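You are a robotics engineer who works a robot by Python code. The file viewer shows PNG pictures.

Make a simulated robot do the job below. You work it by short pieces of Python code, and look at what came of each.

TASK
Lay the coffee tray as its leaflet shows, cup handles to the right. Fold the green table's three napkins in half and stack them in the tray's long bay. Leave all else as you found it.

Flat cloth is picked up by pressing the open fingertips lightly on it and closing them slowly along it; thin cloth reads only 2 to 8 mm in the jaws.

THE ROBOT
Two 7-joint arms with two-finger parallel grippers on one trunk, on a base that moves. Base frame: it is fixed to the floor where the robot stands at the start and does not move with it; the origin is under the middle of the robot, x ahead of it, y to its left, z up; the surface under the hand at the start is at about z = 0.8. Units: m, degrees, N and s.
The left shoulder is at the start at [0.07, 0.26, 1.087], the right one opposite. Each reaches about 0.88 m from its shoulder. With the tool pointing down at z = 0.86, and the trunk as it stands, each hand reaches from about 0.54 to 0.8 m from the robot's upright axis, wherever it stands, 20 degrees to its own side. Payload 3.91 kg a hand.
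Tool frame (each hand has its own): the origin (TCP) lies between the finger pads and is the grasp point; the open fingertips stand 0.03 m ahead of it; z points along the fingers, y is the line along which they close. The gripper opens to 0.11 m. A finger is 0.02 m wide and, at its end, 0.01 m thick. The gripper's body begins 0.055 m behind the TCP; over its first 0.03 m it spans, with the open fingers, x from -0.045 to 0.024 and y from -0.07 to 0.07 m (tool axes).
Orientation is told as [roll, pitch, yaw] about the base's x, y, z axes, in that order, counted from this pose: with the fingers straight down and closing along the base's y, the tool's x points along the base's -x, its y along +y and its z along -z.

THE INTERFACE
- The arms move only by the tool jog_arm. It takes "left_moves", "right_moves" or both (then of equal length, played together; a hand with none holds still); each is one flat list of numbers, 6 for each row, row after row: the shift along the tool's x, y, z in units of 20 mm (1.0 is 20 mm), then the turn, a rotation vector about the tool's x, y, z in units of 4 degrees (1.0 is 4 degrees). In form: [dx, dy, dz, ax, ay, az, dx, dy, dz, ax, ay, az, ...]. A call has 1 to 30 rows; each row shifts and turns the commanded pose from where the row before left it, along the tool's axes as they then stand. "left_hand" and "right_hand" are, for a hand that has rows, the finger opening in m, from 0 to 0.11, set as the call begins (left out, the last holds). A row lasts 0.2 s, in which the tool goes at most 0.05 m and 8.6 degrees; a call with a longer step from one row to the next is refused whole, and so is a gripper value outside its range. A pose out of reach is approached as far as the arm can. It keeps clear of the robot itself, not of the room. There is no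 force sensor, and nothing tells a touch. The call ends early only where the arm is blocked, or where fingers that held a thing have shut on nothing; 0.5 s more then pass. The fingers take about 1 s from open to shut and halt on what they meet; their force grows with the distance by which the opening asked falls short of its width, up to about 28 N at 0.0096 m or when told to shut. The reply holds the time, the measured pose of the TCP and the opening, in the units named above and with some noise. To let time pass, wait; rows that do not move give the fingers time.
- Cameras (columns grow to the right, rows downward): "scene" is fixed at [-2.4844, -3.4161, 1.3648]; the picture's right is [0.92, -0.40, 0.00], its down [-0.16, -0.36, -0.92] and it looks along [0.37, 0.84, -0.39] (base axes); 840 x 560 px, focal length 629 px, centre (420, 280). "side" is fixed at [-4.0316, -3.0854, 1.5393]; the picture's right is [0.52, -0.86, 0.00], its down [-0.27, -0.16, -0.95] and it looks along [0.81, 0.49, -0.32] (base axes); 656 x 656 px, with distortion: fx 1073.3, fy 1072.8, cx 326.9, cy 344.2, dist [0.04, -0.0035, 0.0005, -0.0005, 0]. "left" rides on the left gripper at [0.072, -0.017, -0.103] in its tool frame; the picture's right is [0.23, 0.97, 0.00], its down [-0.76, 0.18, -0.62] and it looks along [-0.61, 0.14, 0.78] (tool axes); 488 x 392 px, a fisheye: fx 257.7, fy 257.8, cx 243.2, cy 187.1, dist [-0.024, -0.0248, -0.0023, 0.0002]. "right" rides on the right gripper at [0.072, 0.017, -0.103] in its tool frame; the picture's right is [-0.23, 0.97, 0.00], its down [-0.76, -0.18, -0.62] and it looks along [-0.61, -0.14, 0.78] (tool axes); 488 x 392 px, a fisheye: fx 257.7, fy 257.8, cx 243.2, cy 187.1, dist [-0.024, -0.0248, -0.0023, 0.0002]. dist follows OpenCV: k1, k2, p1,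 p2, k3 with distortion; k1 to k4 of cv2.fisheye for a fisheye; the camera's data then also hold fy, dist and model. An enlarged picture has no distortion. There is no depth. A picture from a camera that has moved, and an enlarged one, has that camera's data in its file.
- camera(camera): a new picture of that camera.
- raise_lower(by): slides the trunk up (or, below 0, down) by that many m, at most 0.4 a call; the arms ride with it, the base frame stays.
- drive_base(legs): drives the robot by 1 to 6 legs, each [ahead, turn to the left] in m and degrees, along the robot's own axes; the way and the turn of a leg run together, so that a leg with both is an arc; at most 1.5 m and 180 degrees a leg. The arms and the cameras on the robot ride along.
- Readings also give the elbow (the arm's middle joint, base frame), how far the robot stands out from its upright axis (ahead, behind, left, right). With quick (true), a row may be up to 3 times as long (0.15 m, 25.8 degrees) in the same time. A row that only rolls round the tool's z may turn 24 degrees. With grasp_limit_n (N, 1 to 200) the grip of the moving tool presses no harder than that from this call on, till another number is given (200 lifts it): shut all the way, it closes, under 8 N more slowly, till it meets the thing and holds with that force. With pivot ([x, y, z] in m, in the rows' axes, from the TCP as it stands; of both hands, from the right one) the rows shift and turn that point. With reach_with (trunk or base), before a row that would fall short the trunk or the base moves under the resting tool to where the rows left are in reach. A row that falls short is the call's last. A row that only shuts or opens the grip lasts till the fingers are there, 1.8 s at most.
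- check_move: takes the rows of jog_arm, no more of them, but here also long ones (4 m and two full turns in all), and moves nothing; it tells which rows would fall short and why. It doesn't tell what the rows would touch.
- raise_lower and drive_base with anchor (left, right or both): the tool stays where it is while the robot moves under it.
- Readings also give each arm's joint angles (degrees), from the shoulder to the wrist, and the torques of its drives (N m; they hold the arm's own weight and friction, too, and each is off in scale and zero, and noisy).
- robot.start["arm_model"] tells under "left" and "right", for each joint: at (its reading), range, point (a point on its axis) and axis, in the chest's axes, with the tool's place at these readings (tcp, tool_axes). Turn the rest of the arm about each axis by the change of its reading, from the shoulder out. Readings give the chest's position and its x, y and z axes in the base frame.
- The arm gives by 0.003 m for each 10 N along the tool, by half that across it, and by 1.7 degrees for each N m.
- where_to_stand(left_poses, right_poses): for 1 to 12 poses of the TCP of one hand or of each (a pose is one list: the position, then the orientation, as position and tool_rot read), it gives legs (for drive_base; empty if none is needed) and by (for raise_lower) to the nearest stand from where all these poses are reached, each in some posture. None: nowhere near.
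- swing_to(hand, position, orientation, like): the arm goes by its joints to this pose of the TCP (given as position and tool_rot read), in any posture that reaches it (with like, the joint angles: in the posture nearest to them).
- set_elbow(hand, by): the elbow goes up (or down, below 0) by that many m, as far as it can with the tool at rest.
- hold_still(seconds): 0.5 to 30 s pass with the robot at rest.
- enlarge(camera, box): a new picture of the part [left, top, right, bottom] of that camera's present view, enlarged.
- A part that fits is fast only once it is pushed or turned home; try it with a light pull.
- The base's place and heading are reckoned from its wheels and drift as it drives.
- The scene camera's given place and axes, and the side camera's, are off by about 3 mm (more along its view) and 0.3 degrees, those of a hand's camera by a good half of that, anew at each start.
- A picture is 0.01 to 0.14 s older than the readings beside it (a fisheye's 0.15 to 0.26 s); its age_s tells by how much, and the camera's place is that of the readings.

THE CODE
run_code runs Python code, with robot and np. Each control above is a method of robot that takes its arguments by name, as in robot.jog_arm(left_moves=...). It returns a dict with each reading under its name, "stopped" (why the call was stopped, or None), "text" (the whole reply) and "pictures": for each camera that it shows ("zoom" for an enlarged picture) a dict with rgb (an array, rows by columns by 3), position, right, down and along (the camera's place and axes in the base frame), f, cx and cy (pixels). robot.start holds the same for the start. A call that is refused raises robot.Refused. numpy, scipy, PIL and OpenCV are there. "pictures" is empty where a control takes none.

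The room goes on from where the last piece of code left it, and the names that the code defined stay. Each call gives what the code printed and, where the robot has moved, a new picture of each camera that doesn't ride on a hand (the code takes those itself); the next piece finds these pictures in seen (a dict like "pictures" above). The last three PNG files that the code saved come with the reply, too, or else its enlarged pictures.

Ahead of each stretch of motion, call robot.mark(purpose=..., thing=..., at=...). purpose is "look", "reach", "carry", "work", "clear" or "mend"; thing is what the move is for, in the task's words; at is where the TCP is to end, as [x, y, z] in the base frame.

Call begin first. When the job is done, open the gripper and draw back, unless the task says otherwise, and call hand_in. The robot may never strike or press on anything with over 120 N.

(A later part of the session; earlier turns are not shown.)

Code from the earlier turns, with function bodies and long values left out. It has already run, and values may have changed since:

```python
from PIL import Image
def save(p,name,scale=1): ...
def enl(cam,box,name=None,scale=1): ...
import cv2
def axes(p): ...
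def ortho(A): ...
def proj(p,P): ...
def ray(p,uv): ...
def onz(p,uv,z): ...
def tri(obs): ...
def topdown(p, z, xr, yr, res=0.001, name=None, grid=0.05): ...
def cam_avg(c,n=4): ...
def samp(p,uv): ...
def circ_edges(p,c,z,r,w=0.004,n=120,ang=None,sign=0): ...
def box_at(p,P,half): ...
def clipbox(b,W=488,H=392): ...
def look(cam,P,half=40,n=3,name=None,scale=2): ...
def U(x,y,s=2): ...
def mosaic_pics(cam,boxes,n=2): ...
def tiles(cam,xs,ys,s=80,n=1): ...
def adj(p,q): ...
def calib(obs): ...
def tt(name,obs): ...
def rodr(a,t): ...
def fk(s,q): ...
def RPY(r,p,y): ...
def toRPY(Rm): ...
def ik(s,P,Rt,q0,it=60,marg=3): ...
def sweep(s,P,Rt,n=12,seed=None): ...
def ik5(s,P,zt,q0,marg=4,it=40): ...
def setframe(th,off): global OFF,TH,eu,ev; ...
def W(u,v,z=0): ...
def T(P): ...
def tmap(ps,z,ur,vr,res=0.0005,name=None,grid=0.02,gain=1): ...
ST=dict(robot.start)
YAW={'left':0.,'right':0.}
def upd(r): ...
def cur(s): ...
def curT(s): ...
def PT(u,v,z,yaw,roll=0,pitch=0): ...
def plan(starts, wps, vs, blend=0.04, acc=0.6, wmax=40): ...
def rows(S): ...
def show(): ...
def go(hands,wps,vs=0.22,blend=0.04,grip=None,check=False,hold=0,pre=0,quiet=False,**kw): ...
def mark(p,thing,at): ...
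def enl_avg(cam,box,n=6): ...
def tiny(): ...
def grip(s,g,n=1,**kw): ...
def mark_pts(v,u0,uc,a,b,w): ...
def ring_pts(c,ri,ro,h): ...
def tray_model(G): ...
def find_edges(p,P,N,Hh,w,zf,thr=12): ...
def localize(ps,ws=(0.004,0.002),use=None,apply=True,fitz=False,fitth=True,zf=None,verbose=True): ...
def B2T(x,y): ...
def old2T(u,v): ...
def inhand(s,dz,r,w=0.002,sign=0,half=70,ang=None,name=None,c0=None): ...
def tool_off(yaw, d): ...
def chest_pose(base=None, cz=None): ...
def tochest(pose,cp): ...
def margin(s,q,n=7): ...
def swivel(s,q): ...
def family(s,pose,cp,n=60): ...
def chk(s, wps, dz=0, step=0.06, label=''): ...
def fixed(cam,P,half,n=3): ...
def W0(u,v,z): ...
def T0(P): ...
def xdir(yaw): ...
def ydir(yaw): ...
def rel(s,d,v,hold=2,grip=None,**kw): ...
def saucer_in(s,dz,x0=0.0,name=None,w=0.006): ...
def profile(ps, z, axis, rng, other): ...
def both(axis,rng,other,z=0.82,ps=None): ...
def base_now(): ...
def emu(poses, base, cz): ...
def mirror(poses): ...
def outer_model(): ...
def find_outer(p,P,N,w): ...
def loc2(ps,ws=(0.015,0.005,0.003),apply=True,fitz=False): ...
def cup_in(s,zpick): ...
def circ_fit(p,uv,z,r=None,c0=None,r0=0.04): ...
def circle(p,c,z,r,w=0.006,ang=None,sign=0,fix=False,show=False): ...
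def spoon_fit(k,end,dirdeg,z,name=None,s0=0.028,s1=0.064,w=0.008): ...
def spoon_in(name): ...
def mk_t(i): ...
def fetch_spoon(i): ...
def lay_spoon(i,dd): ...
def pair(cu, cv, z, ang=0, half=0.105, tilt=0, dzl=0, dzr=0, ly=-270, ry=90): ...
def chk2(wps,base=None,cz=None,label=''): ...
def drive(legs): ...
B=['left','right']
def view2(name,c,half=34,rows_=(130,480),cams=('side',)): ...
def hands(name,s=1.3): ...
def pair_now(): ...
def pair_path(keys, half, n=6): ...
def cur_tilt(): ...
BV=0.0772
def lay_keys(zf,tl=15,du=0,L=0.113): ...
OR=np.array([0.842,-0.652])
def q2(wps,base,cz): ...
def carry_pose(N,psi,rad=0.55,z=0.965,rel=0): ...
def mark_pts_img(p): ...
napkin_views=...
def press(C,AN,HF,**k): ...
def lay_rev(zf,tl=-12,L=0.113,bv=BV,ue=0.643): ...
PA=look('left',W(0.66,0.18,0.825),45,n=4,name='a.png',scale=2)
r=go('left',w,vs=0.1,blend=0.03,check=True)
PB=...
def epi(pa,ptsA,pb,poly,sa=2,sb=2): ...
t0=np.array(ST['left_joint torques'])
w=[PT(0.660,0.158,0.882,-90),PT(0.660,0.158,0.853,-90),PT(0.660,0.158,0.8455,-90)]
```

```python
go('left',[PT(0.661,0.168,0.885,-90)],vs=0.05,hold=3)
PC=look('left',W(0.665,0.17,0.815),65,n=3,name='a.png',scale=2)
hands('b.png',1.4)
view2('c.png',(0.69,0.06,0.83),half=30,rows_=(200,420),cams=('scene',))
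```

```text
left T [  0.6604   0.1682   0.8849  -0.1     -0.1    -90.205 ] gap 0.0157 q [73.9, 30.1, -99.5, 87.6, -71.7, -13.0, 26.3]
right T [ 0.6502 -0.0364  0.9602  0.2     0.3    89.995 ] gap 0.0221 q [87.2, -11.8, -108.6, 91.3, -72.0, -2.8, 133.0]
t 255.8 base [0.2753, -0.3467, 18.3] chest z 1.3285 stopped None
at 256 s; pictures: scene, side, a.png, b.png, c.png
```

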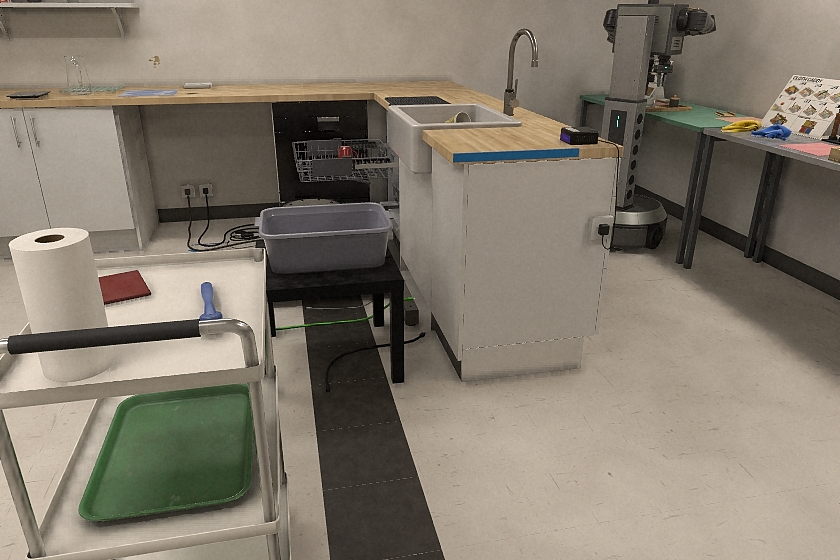

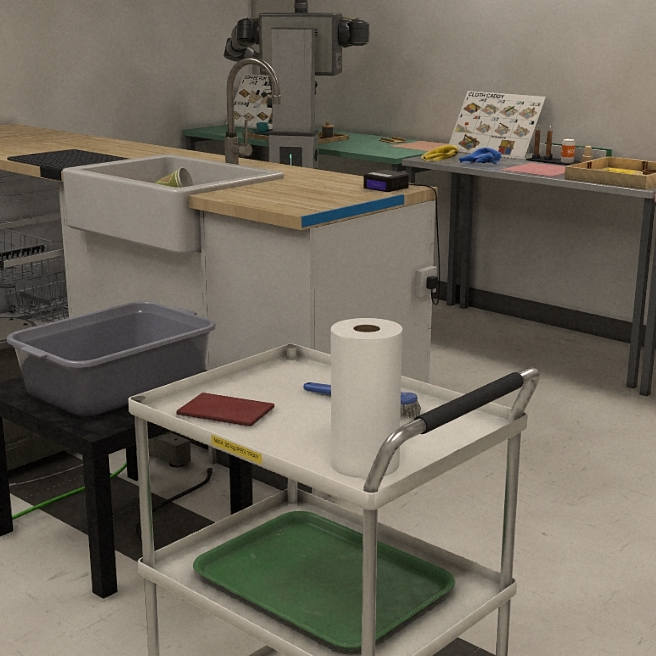

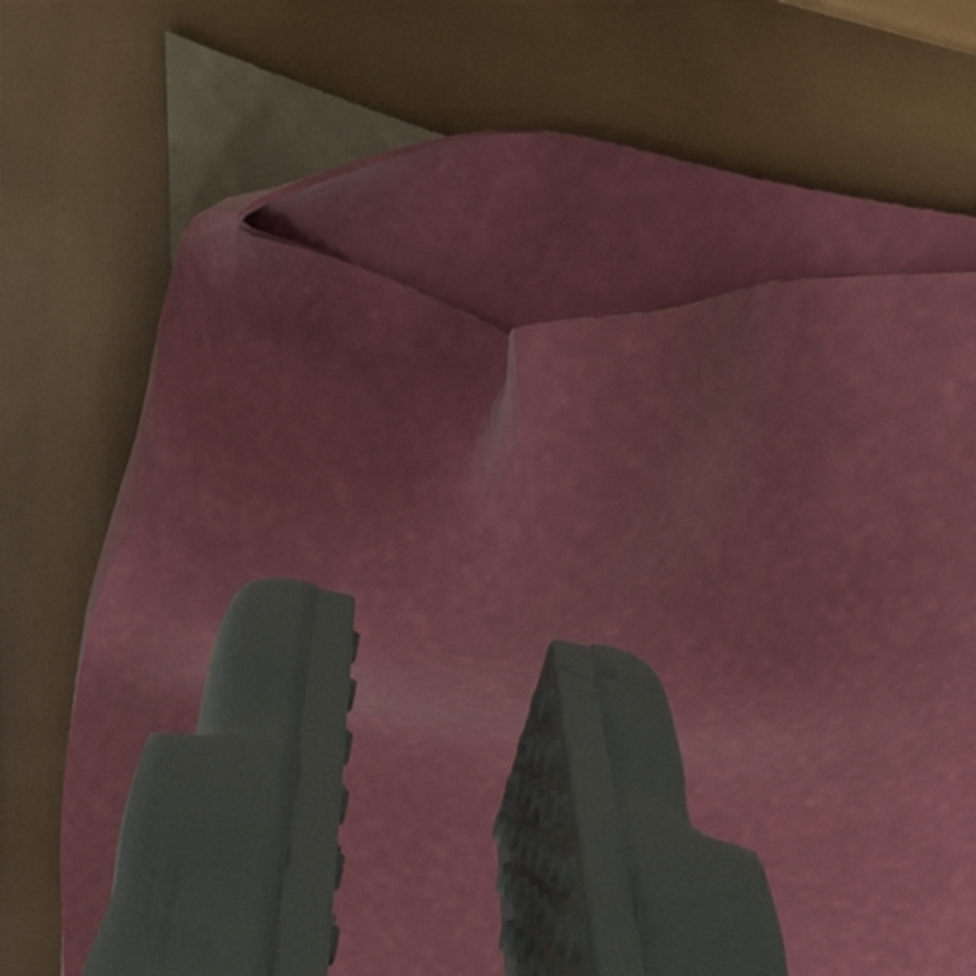

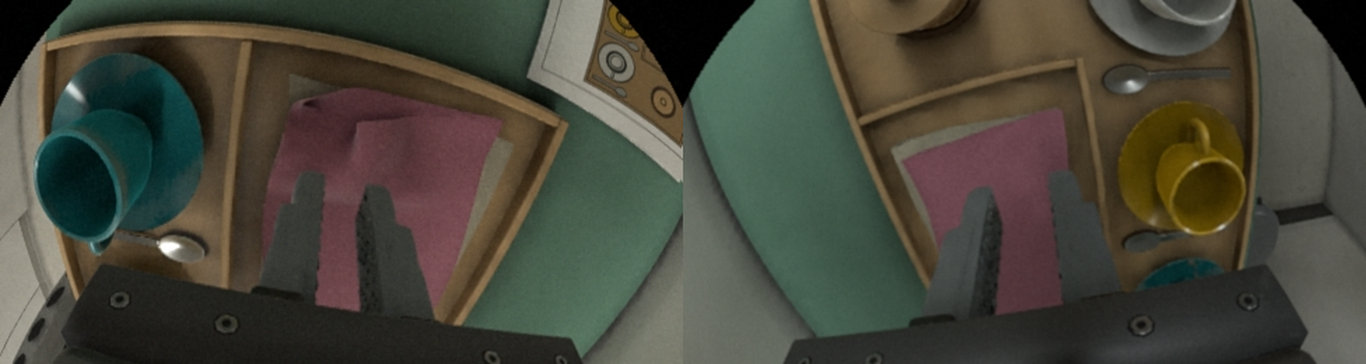

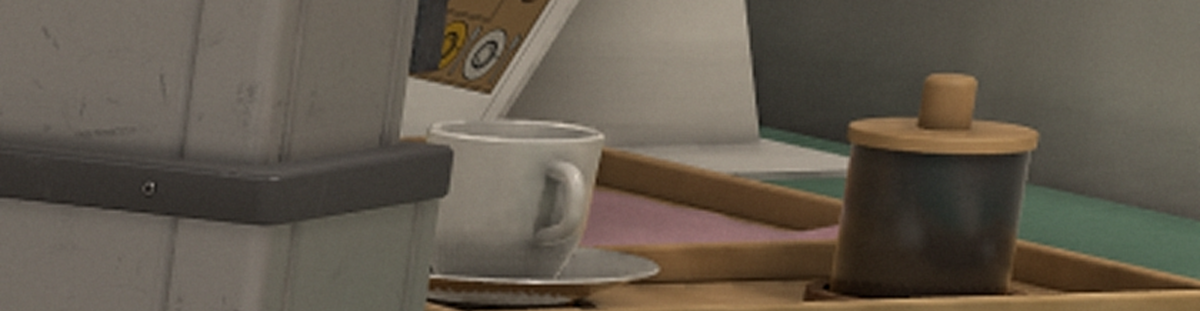

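```python
_pair0=pair
def pair(cu,cv,z,ang=0,half=0.105,tilt=0,dzl=0,dzr=0,ly=-90,ry=270): return _pair0(cu,cv,z,ang,half,tilt,dzl,dzr,ly,ry)
def cur_tilt(): return -float(np.mean([cur(s)[3] for s in B]))
N=np.array(base_now()[:2]); print(base_now(),OR,YAW, ST['chest position'])
for psi in (-22,-25,-28,-31):
    b=(N[0],N[1],psi)
    print(psi,q2([pair(0.842,-0.652,0.885,0),pair(0.842,-0.652,0.7998,0),pair(0.842,-0.652,0.93,0)],b,ST['chest position'][2]))
```

```text
(np.float64(0.3324897073693793), np.float64(-0.2953822828722102), np.float64(29.96511594596584)) [ 0.842 -0.652] {'left': np.float64(-101.9), 'right': np.float64(78.3)} [0.2736, -0.3446, 1.3285]
-22 left | row 11: joint 2 at its end  | 0.011 of 12
-25 ok
-28 right | row 11: joint 3 at its end  | 0.022 of 12
-31 right | row 11: joint 3 at its end  | 0.064 of 12
at 256 s; pictures: scene, side
```

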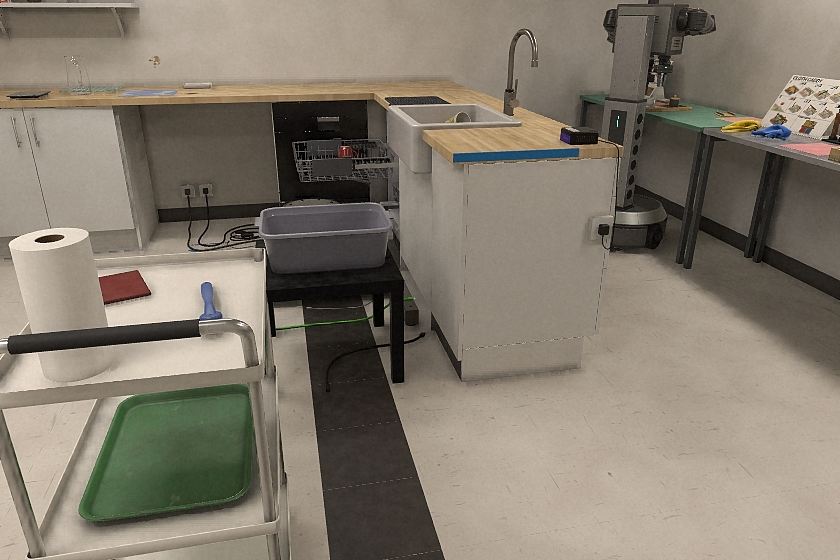

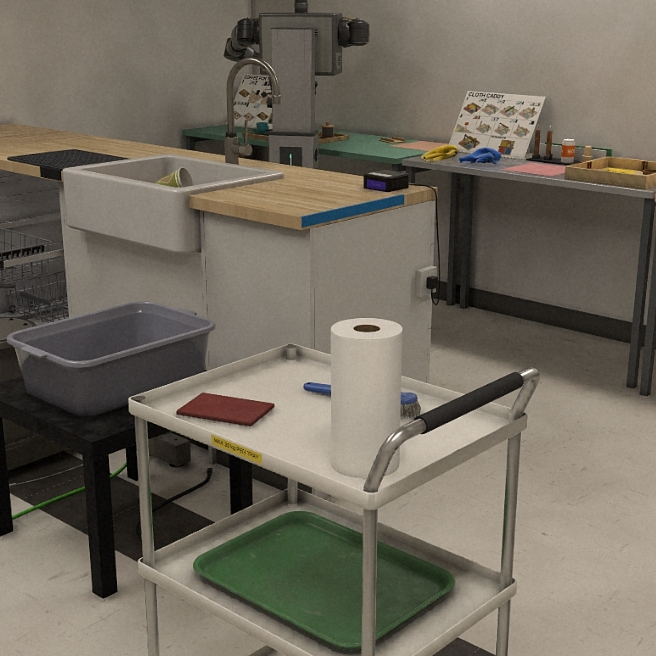

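```python
cz0=ST['chest position'][2]
for d,dz in[(0,-0.04),(0,-0.07),(0.025,0),(0.025,-0.04)]:
    n=N+d*np.array([np.cos(np.radians(-25)),np.sin(np.radians(-25))])
    print('d',d,'dz',dz,[(psi,q2([pair(0.842,-0.652,0.885,0),pair(0.842,-0.652,0.7998,0),pair(0.842,-0.652,0.93,0)],(n[0],n[1],psi),cz0+dz)[:32]) for psi in(-21,-23,-25,-27,-29)])
    print('   bay',[(psi,q2([pair(0.635,BV,0.99,0)]+[pair(k[0],k[1],k[2],k[3],0.1058,k[4]) for k in lay_keys(0.817)],(n[0],n[1],psi),cz0+dz)[:32]) for psi in(26,29,32)])
```

```text
d 0 dz -0.04 [(-21, 'ok'), (-23, 'ok'), (-25, 'ok'), (-27, 'ok'), (-29, 'ok')]
   bay [(26, 'ok'), (29, 'ok'), (32, 'ok')]
d 0 dz -0.07 [(-21, 'ok'), (-23, 'ok'), (-25, 'ok'), (-27, 'ok'), (-29, 'ok')]
   bay [(26, 'ok'), (29, 'ok'), (32, 'ok')]
d 0.025 dz 0 [(-21, 'ok'), (-23, 'ok'), (-25, 'ok'), (-27, 'ok'), (-29, 'ok')]
   bay [(26, 'ok'), (29, 'ok'), (32, 'ok')]
d 0.025 dz -0.04 [(-21, 'ok'), (-23, 'ok'), (-25, 'ok'), (-27, 'ok'), (-29, 'ok')]
   bay [(26, 'ok'), (29, 'ok'), (32, 'ok')]
at 256 s; pictures: scene, side
```

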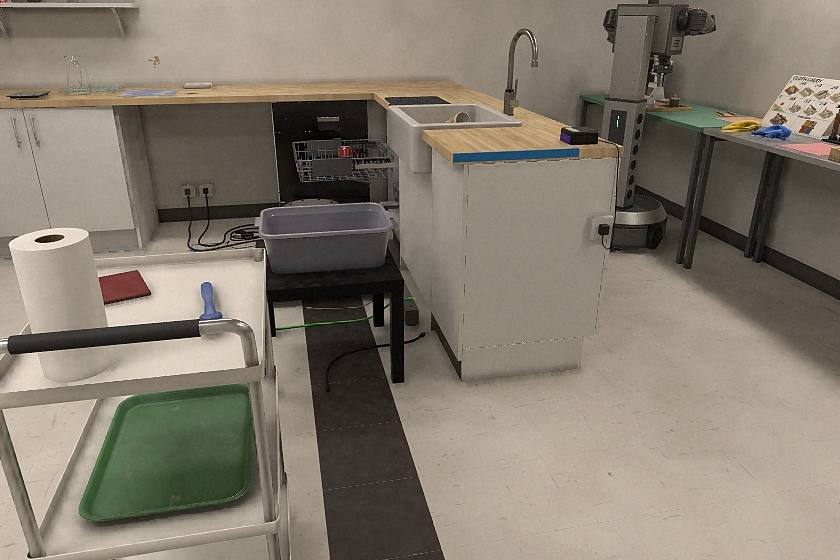

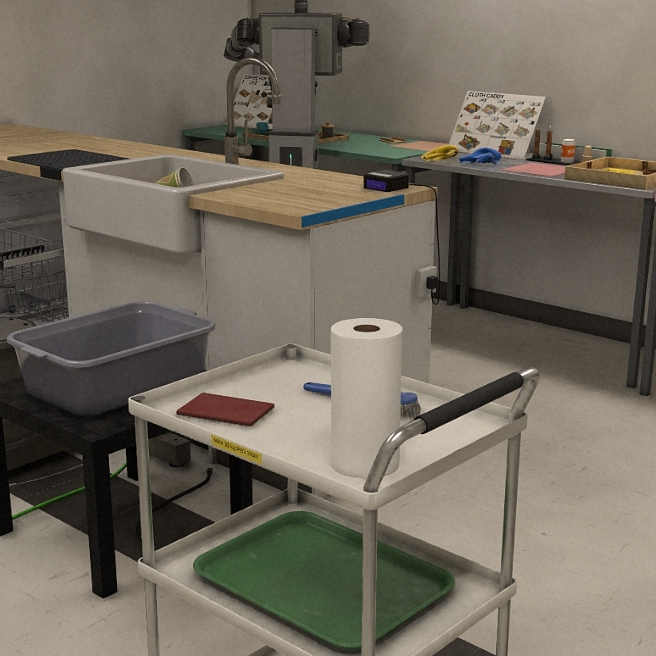

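```python
mark('reach','orange napkin',W(0.842,-0.652,0.832))
a=np.radians(33); c=(N[0]+0.49*np.cos(a),N[1]+0.49*np.sin(a))
wend=pair(c[0],c[1],0.965,22,0.115,ry=170)
w0=np.r_[PT(0.668,0.16,0.95,-86),PT(0.668,-0.05,0.985,120)]
w=[w0,wend]
print([np.round(T(wend[:3]),3),np.round(T(wend[6:9]),3)])
r=go(B,w,vs=0.24,blend=0.08,check=True)
if 'every row' in r['text']:
    go(B,w,vs=0.24,blend=0.08,grip=0.06)
    drive([[0,-56]]); show(); print(base_now())
    view2('c.png',(0.69,0.07,0.83),half=26,rows_=(220,420),cams=('side','scene'))
    hands('a.png',1.4)
```

```text
[array([0.7  , 0.078, 0.995]), array([ 0.787, -0.135,  0.995])]
16 rows: every row is in reach
left T [  0.6997   0.0775   0.995    0.4      0.2    -68.105 ] gap 0.0598 q [93.2, 18.1, -110.2, 99.7, -70.6, -0.6, 72.9]
right T [  0.7862  -0.1346   0.9947   0.2      0.2    192.195 ] gap 0.0602 q [101.2, 7.4, -123.1, 104.1, -57.1, 3.5, 22.2]
t 259.5 base [0.2753, -0.3467, 18.3] chest z 1.3297 stopped None
left T [   0.8489   -0.3866    0.9953    0.4       0.2    -123.605 ] gap 0.0598 q [93.3, 18.1, -110.2, 99.5, -70.7, -0.5, 72.8]
right T [  0.7227  -0.5783   0.9954   0.2      0.2    136.695 ] gap 0.0602 q [101.3, 7.5, -123.0, 104.1, -57.2, 3.5, 22.2]
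t 262.5 base [0.2744, -0.3443, -37.0] chest z 1.3297 stopped None
(np.float64(0.3328982465059308), np.float64(-0.294889235436454), np.float64(-25.4899772536766))
at 262 s; pictures: scene, side, c.png, a.png
```

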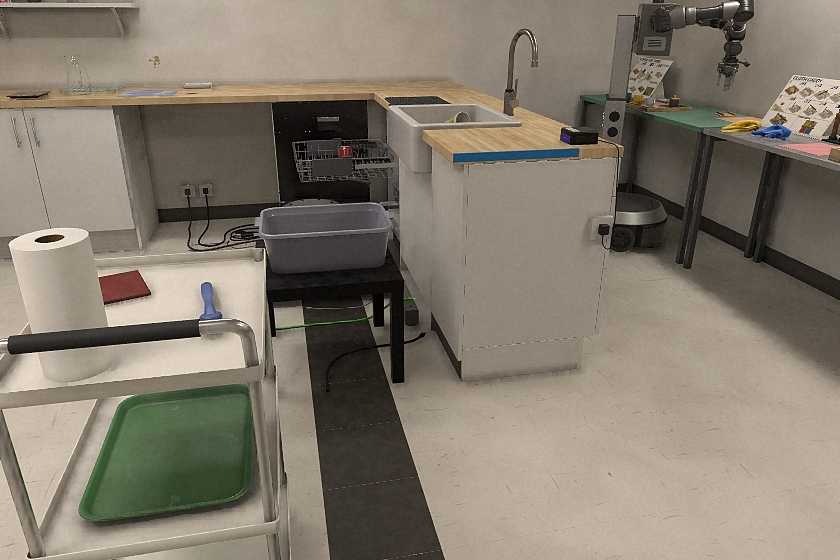

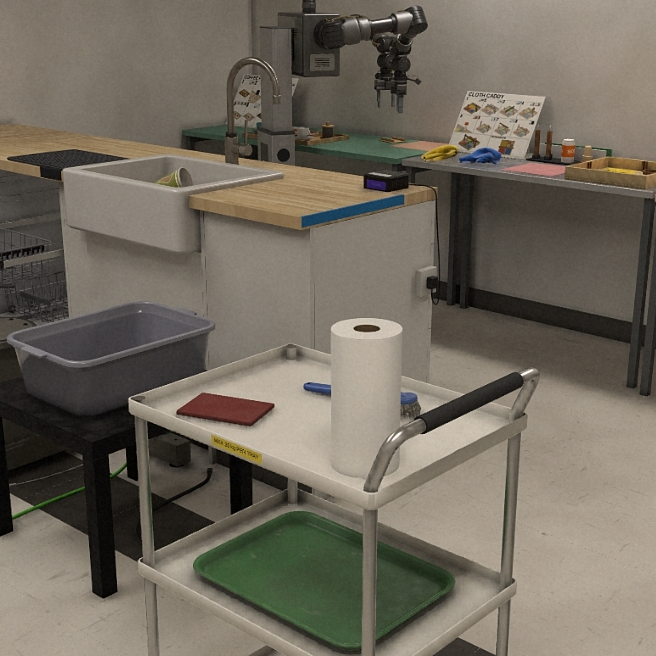

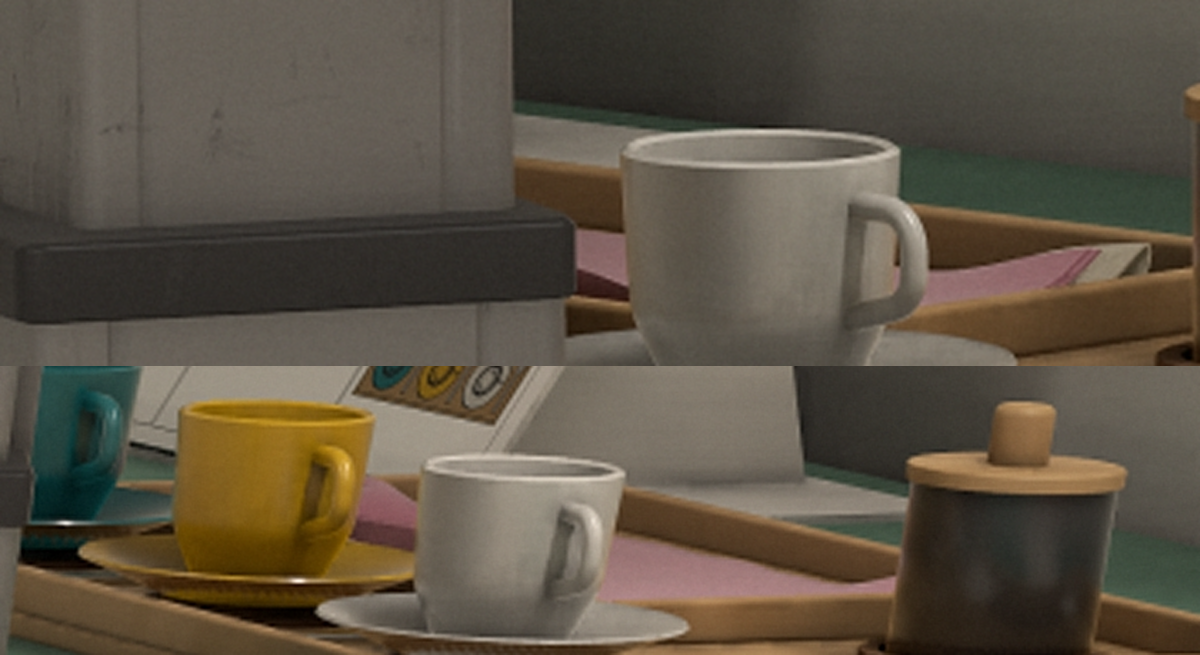

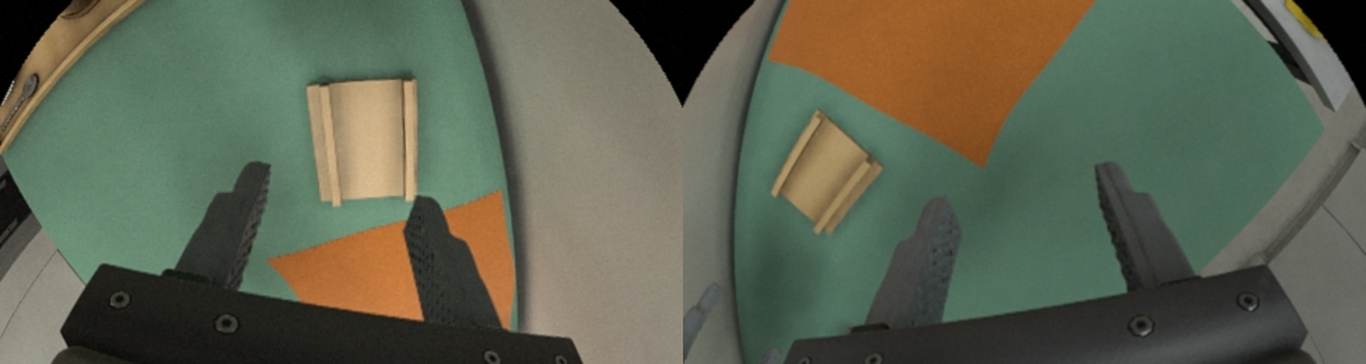

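```python
vl=[look('left',W(u,v,0.803),45,n=2) for u,v in[(0.72,-0.52),(0.96,-0.52),(0.84,-0.52)]]
vr=[look('right',W(u,v,0.803),45,n=2) for u,v in[(0.72,-0.53),(0.72,-0.77),(0.96,-0.53),(0.95,-0.77),(0.84,-0.78)]]
tmap(vl+[cam_avg('left',1)],0.8025,(0.68,1.0),(-0.66,-0.46),res=0.0005,name='a.png',grid=0.02)
tmap(vr+[cam_avg('right',1)],0.803,(0.68,1.0),(-0.86,-0.48),res=0.0005,name='b.png',grid=0.02)
a=np.array(Image.open('a.png')); b=np.array(Image.open('b.png')); Image.fromarray(np.hstack([a,b])).save('a.png')
view2('b.png',(0.84,-0.72,0.92),half=50,rows_=(100,560),cams=('side',))
```

```text
at 262 s; pictures: a.png, b.png
```

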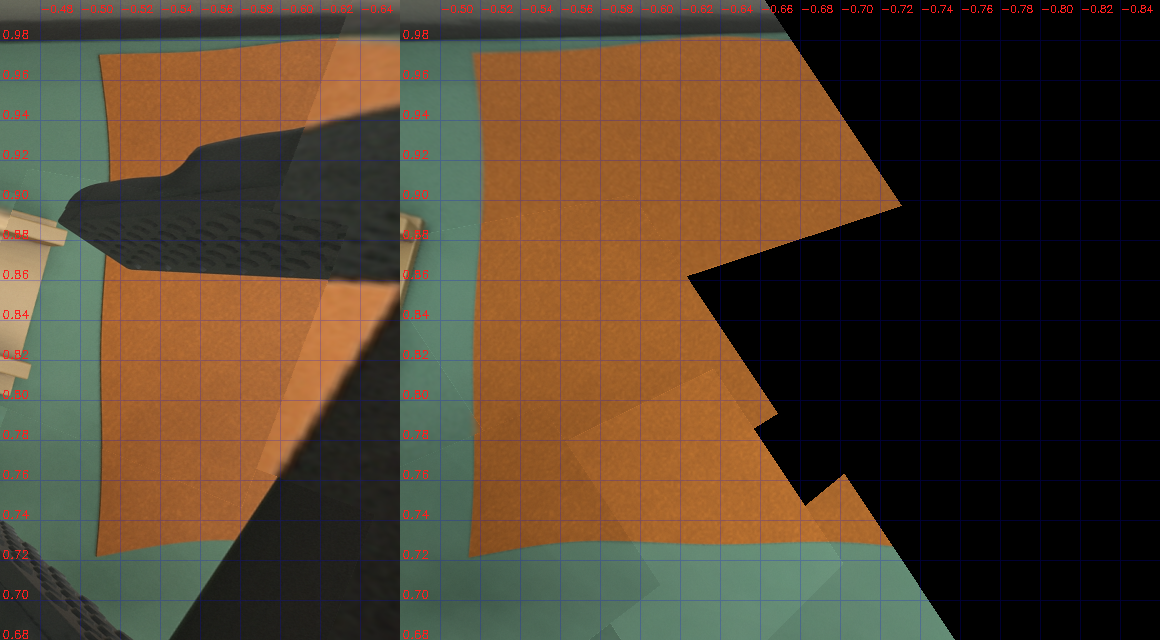

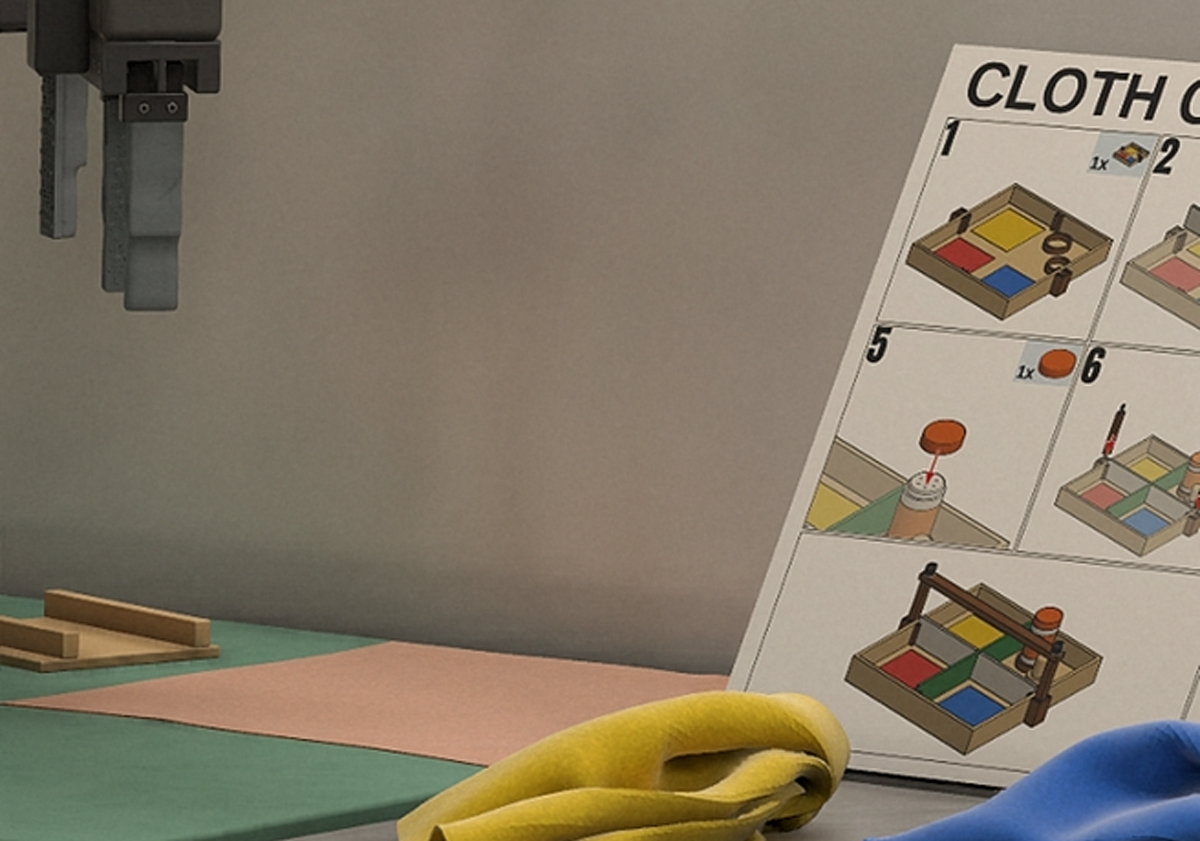

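```python
r=upd(robot.raise_lower(by=-0.05)); show()
ORc=(0.848,-0.636)
w=[pair(0.835,-0.60,0.90,-2,0.108),pair(*ORc,0.885,0,0.1058)]
r=go(B,w,vs=[0.24,0.1],blend=0.03,check=True)
if 'every row' in r['text']:
    go(B,w,vs=[0.24,0.1],blend=0.03,hold=2)
    vl,vr=napkin_views(ORc,'a.png')
    hands('b.png',1.4)
    view2('c.png',(0.85,-0.72,0.92),half=50,rows_=(100,560),cams=('side',))
```

```text
left T [   0.8488   -0.3863    0.9456    0.4       0.2    -123.505 ] gap 0.0598 q [93.0, 18.1, -110.2, 99.3, -70.6, -0.7, 72.6]
right T [  0.7229  -0.5786   0.9457   0.2      0.2    136.695 ] gap 0.0602 q [101.0, 7.5, -123.1, 103.9, -57.1, 3.4, 22.0]
t 263.7 base [0.2744, -0.3443, -36.9] chest z 1.282 stopped None
20 rows: every row is in reach
left T [  0.8473  -0.5312   0.9146   0.1     -0.3    -90.105 ] gap 0.0598 q [88.3, -5.0, -111.6, 64.0, -69.5, 7.5, 96.1]
right T [  0.8477  -0.7424   0.9142  -0.1      0.2    269.895 ] gap 0.0602 q [93.0, 5.1, -132.5, 53.3, -55.5, 26.4, -149.9]
t 268.6 base [0.2744, -0.3443, -36.9] chest z 1.2796 stopped None
at 269 s; pictures: scene, side, a.png, b.png, c.png
```

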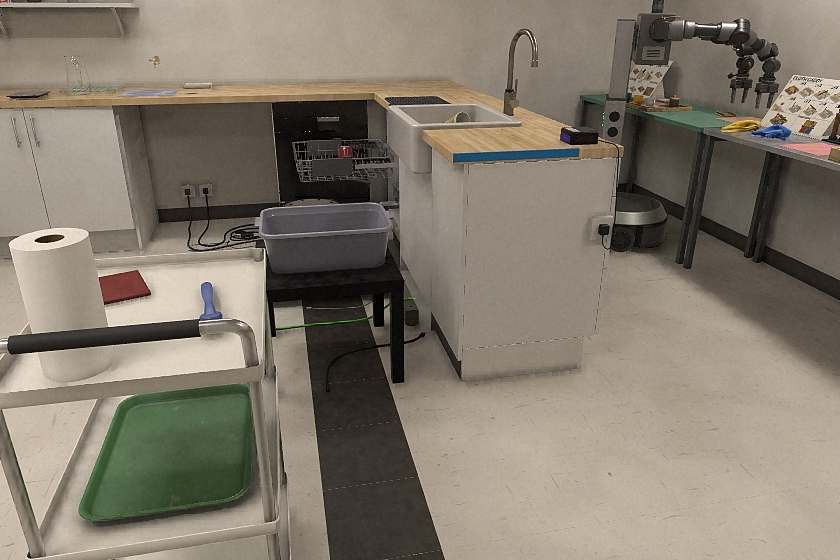

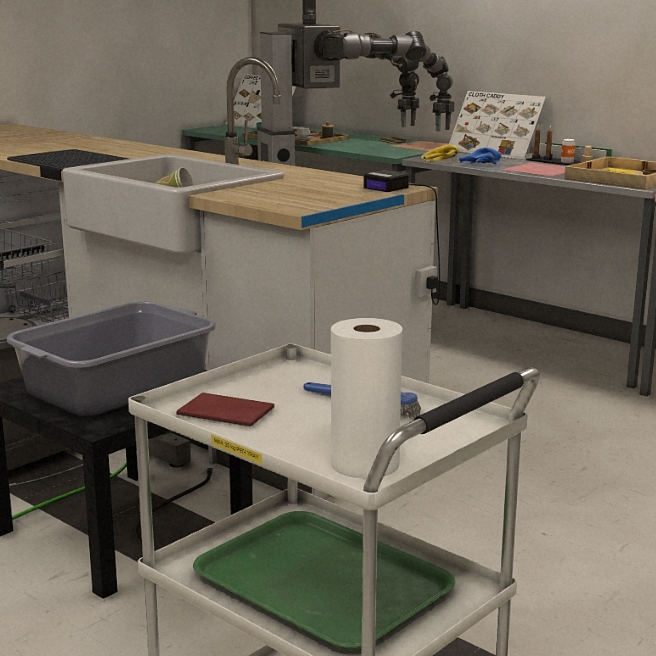

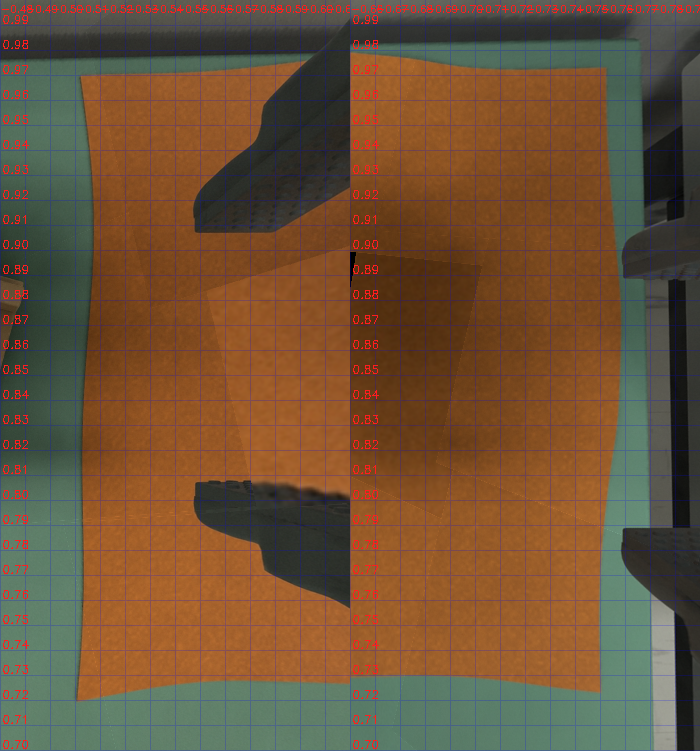

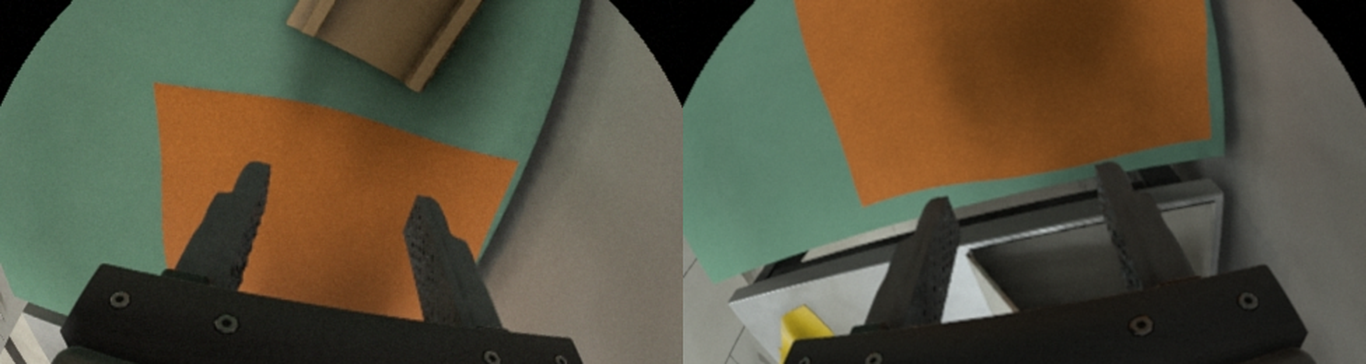

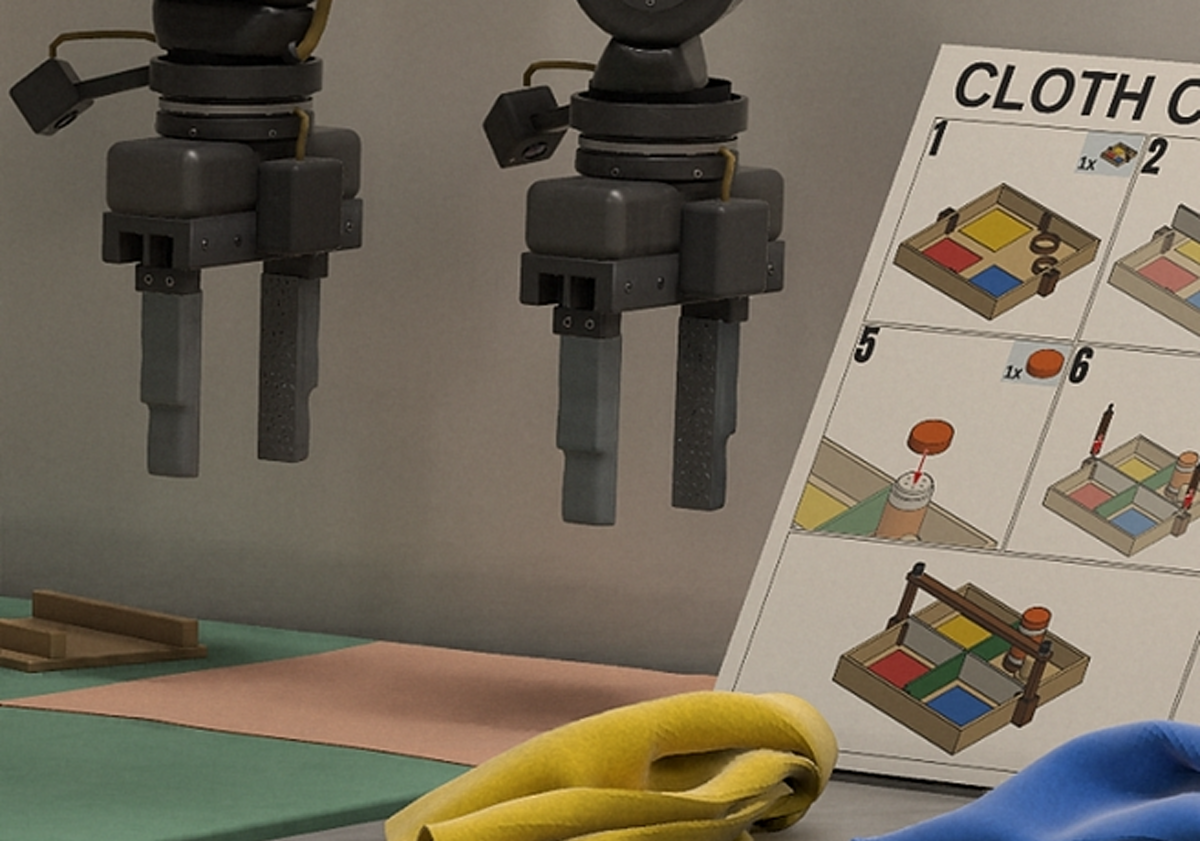

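```python
show()
OC=(0.8476,-0.643); HF=0.109; AN=0.1
p=cam_avg('right',2)
im=np.clip(p['rgb'],0,255).astype(np.uint8); im=cv2.resize(im,None,fx=2.4,fy=2.4,interpolation=cv2.INTER_CUBIC)
for vv,col in((-0.797,(255,0,0)),(-0.811,(0,255,0))):
    for t in np.linspace(0,0.7,15):
        q=proj(p,W(0.773+0.162*t,vv,0.803+0.262*t))*2.4
        cv2.circle(im,(int(q[0]),int(q[1])),2,col,-1)
Image.fromarray(im[250:750]).save('a.png')
r=go(B,[pair(*OC,0.83,AN,HF),pair(*OC,0.7998,AN,HF)],vs=0.08,check=True)
```

```text
left T [  0.8473  -0.5312   0.9146   0.1     -0.3    -90.105 ] gap 0.0598 q [88.3, -5.0, -111.6, 64.0, -69.5, 7.5, 96.1]
right T [  0.8477  -0.7424   0.9142  -0.1      0.2    269.895 ] gap 0.0602 q [93.0, 5.1, -132.5, 53.3, -55.5, 26.4, -149.9]
t 268.6 base [0.2744, -0.3443, -36.9] chest z 1.2796 stopped None
6 rows: every row is in reach
at 269 s; pictures: scene, side, a.png
```

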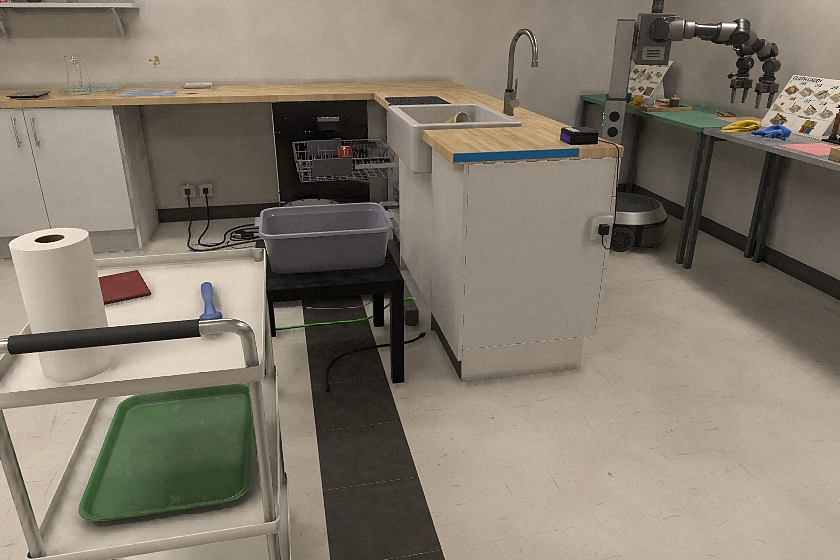

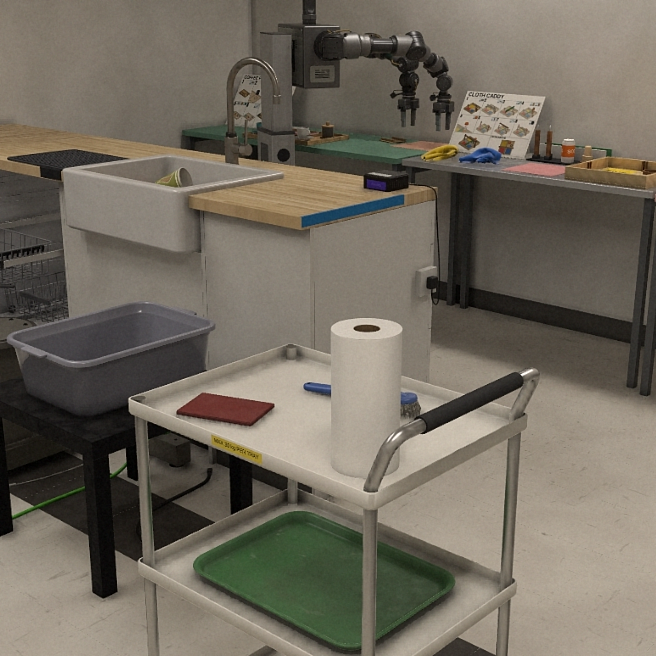

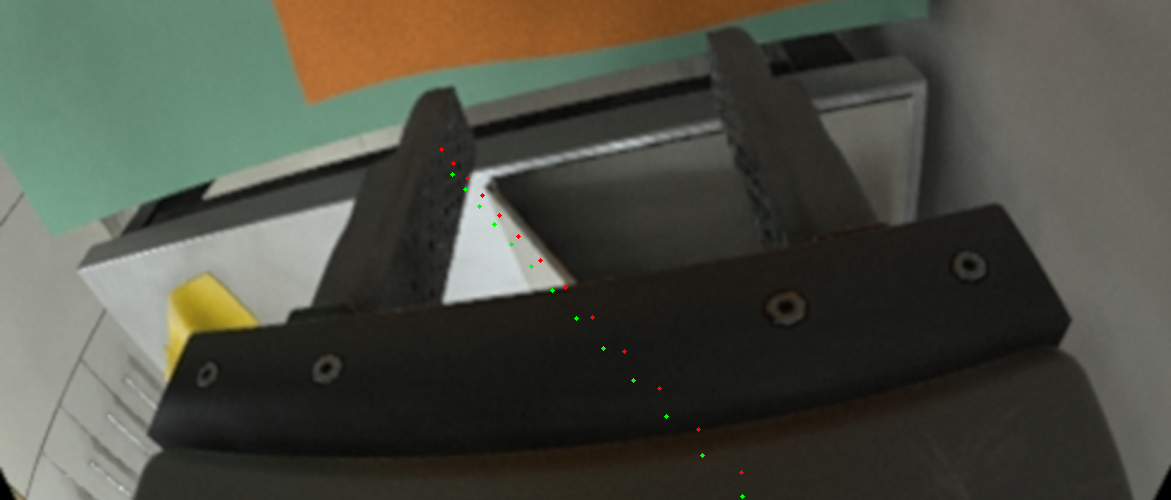

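```python
z=look('right',W(0.82,-0.81,0.83),45,n=3,name='a.png',scale=2); PZ=z
for q in [(490,180+250),(478,172+250),(720,127+250)]:
    print(np.round(T(onz(p,np.array(q)/2.4,0.803)),4))
d=ray(p,np.array([575,282+250])/2.4); o=np.array(p['position'])
for vv in(-0.80,-0.81,-0.82):
    To=T(o); Td=T(o+d)-To; t=(vv-To[1])/Td[1]; print(vv,np.round(To+Td*t,4))
```

```text
[ 0.7882 -0.8175  0.803 ]
[ 0.7844 -0.8122  0.803 ]
[ 0.8894 -0.8129  0.803 ]
-0.8 [ 0.8318 -0.8     0.8901]
-0.81 [ 0.8293 -0.81    0.8802]
-0.82 [ 0.8267 -0.82    0.8702]
at 269 s; pictures: a.png
```

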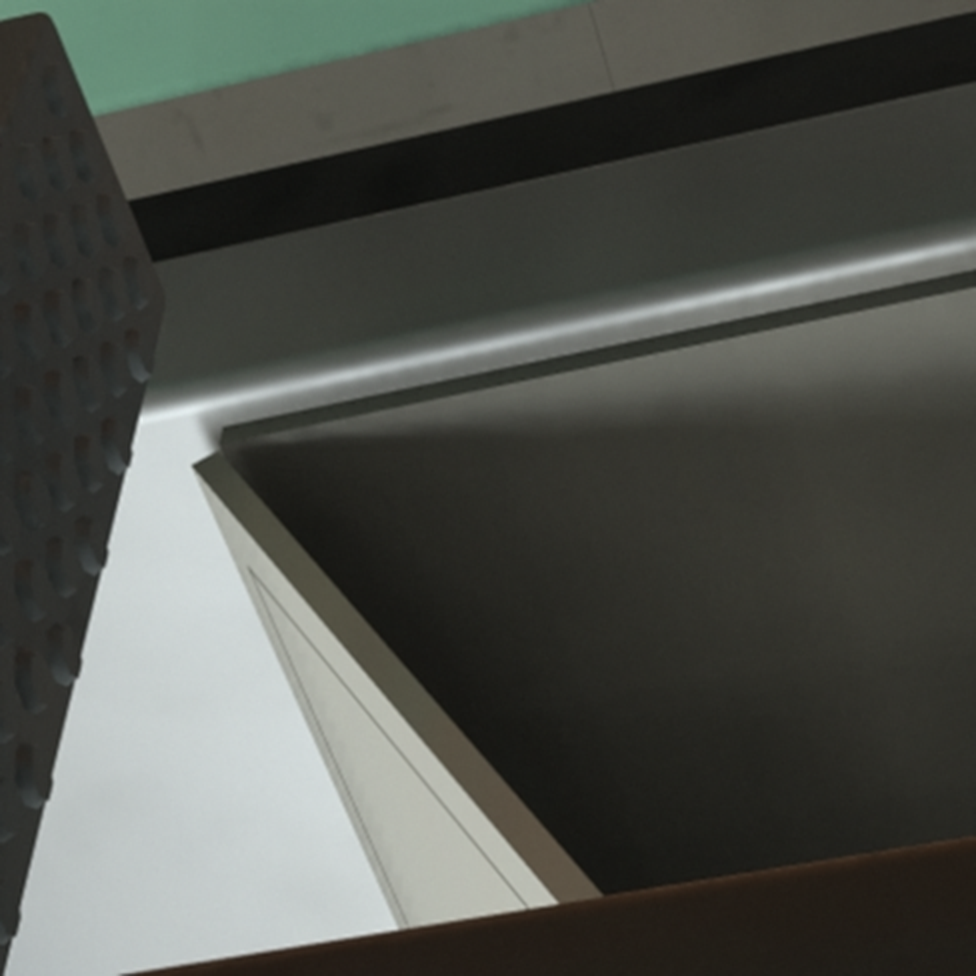

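```python
mark('reach','orange napkin',W(*OC,0.8315))
go(B,[pair(*OC,0.83,AN,HF),pair(*OC,0.807,AN,HF)],vs=[0.1,0.05],blend=0.01)
tq0=[np.array(ST[s+'_joint torques']) for s in B]
go(B,[pair(*OC,0.8002,AN,HF)],vs=0.015,hold=1)
print([np.round(np.array(ST[s+'_joint torques'])-t,1) for s,t in zip(B,tq0)])
vl,vr=napkin_views(OC,'a.png')
hands('b.png',1.4)
```

```text
left T [  0.8476  -0.5333   0.8376   0.2      0.2    -90.105 ] gap 0.0598 q [79.9, -9.2, -116.4, 51.8, -64.4, 6.6, 90.2]
right T [  0.8477  -0.7519   0.837    0.2     -0.3    270.295 ] gap 0.0602 q [83.1, 1.2, -138.0, 40.1, -49.3, 28.8, -152.7]
t 270.2 base [0.2744, -0.3443, -36.9] chest z 1.2796 stopped None
left T [  0.8472  -0.5336   0.8315  -0.1      0.3    -89.505 ] gap 0.0598 q [79.0, -9.9, -116.9, 49.6, -64.2, 7.3, 89.6]
right T [  0.8473  -0.7515   0.8321   0.       0.3    269.795 ] gap 0.0602 q [82.0, 0.5, -138.9, 37.6, -48.9, 30.8, -152.8]
t 271.1 base [0.2744, -0.3443, -36.9] chest z 1.2798 stopped None
[array([-2.4, -0.6,  0.3,  0.4,  0.2,  0.1,  0.1]), array([-1.1,  0.7,  0.2, -0.1, -0.3,  0.3,  0.1])]
at 271 s; pictures: scene, side, a.png, b.png
```

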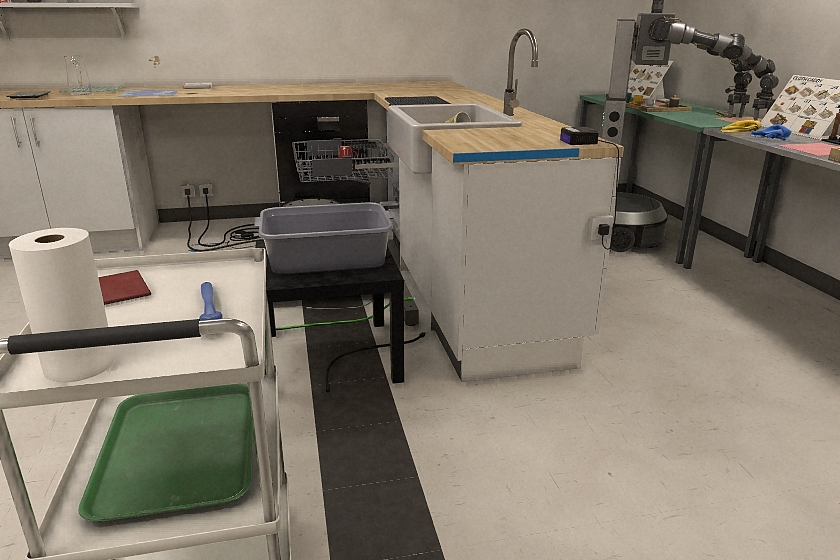

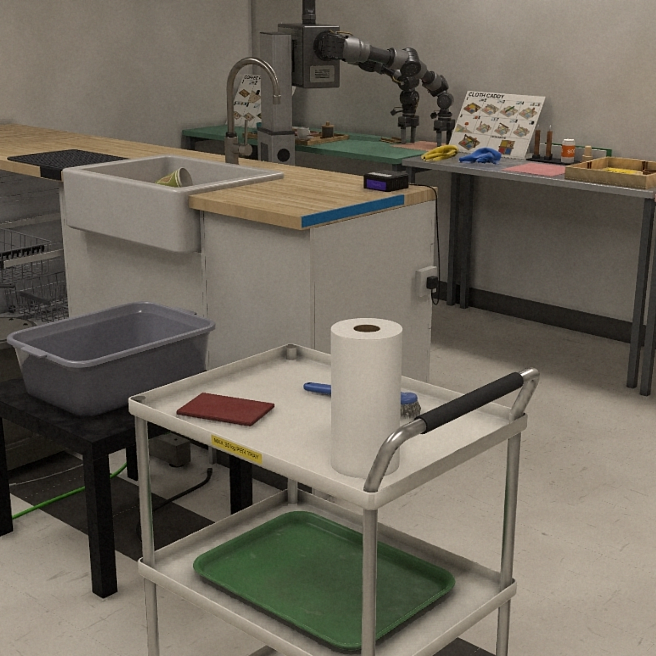

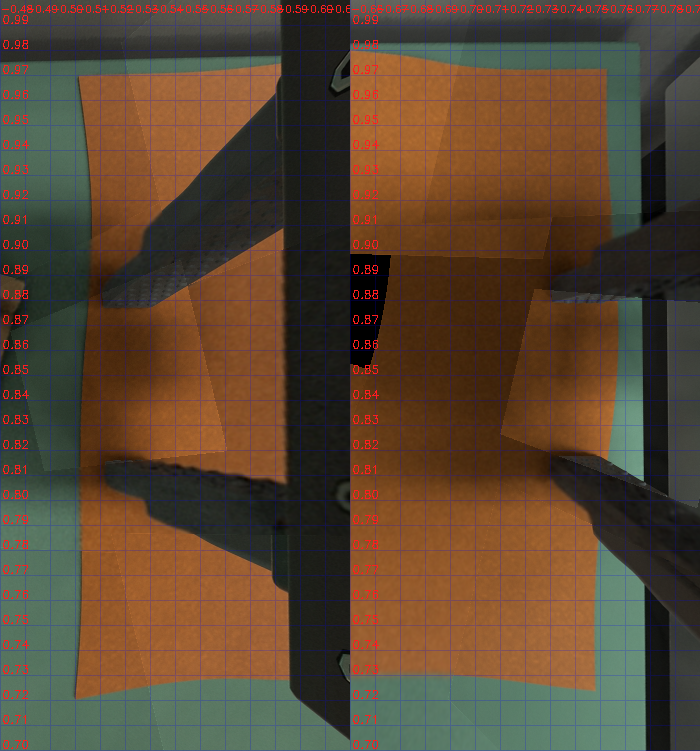

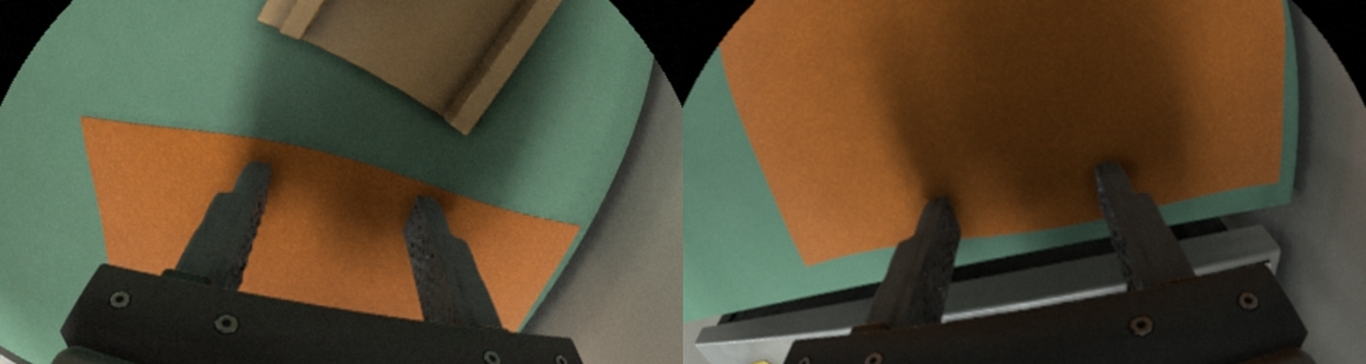

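```python
mark('work','orange napkin',W(*OC,0.8315))
grip(B,0.035,grasp_limit_n=15)
vl,vr=napkin_views(OC,'a.png')
hands('b.png',1.4)
view2('c.png',(0.85,-0.64,0.82),half=36,rows_=(200,440),cams=('side','scene'))
```

```text
gap [0.0333, 0.0346] t 272.7 None
at 273 s; pictures: scene, side, a.png, b.png, c.png
```

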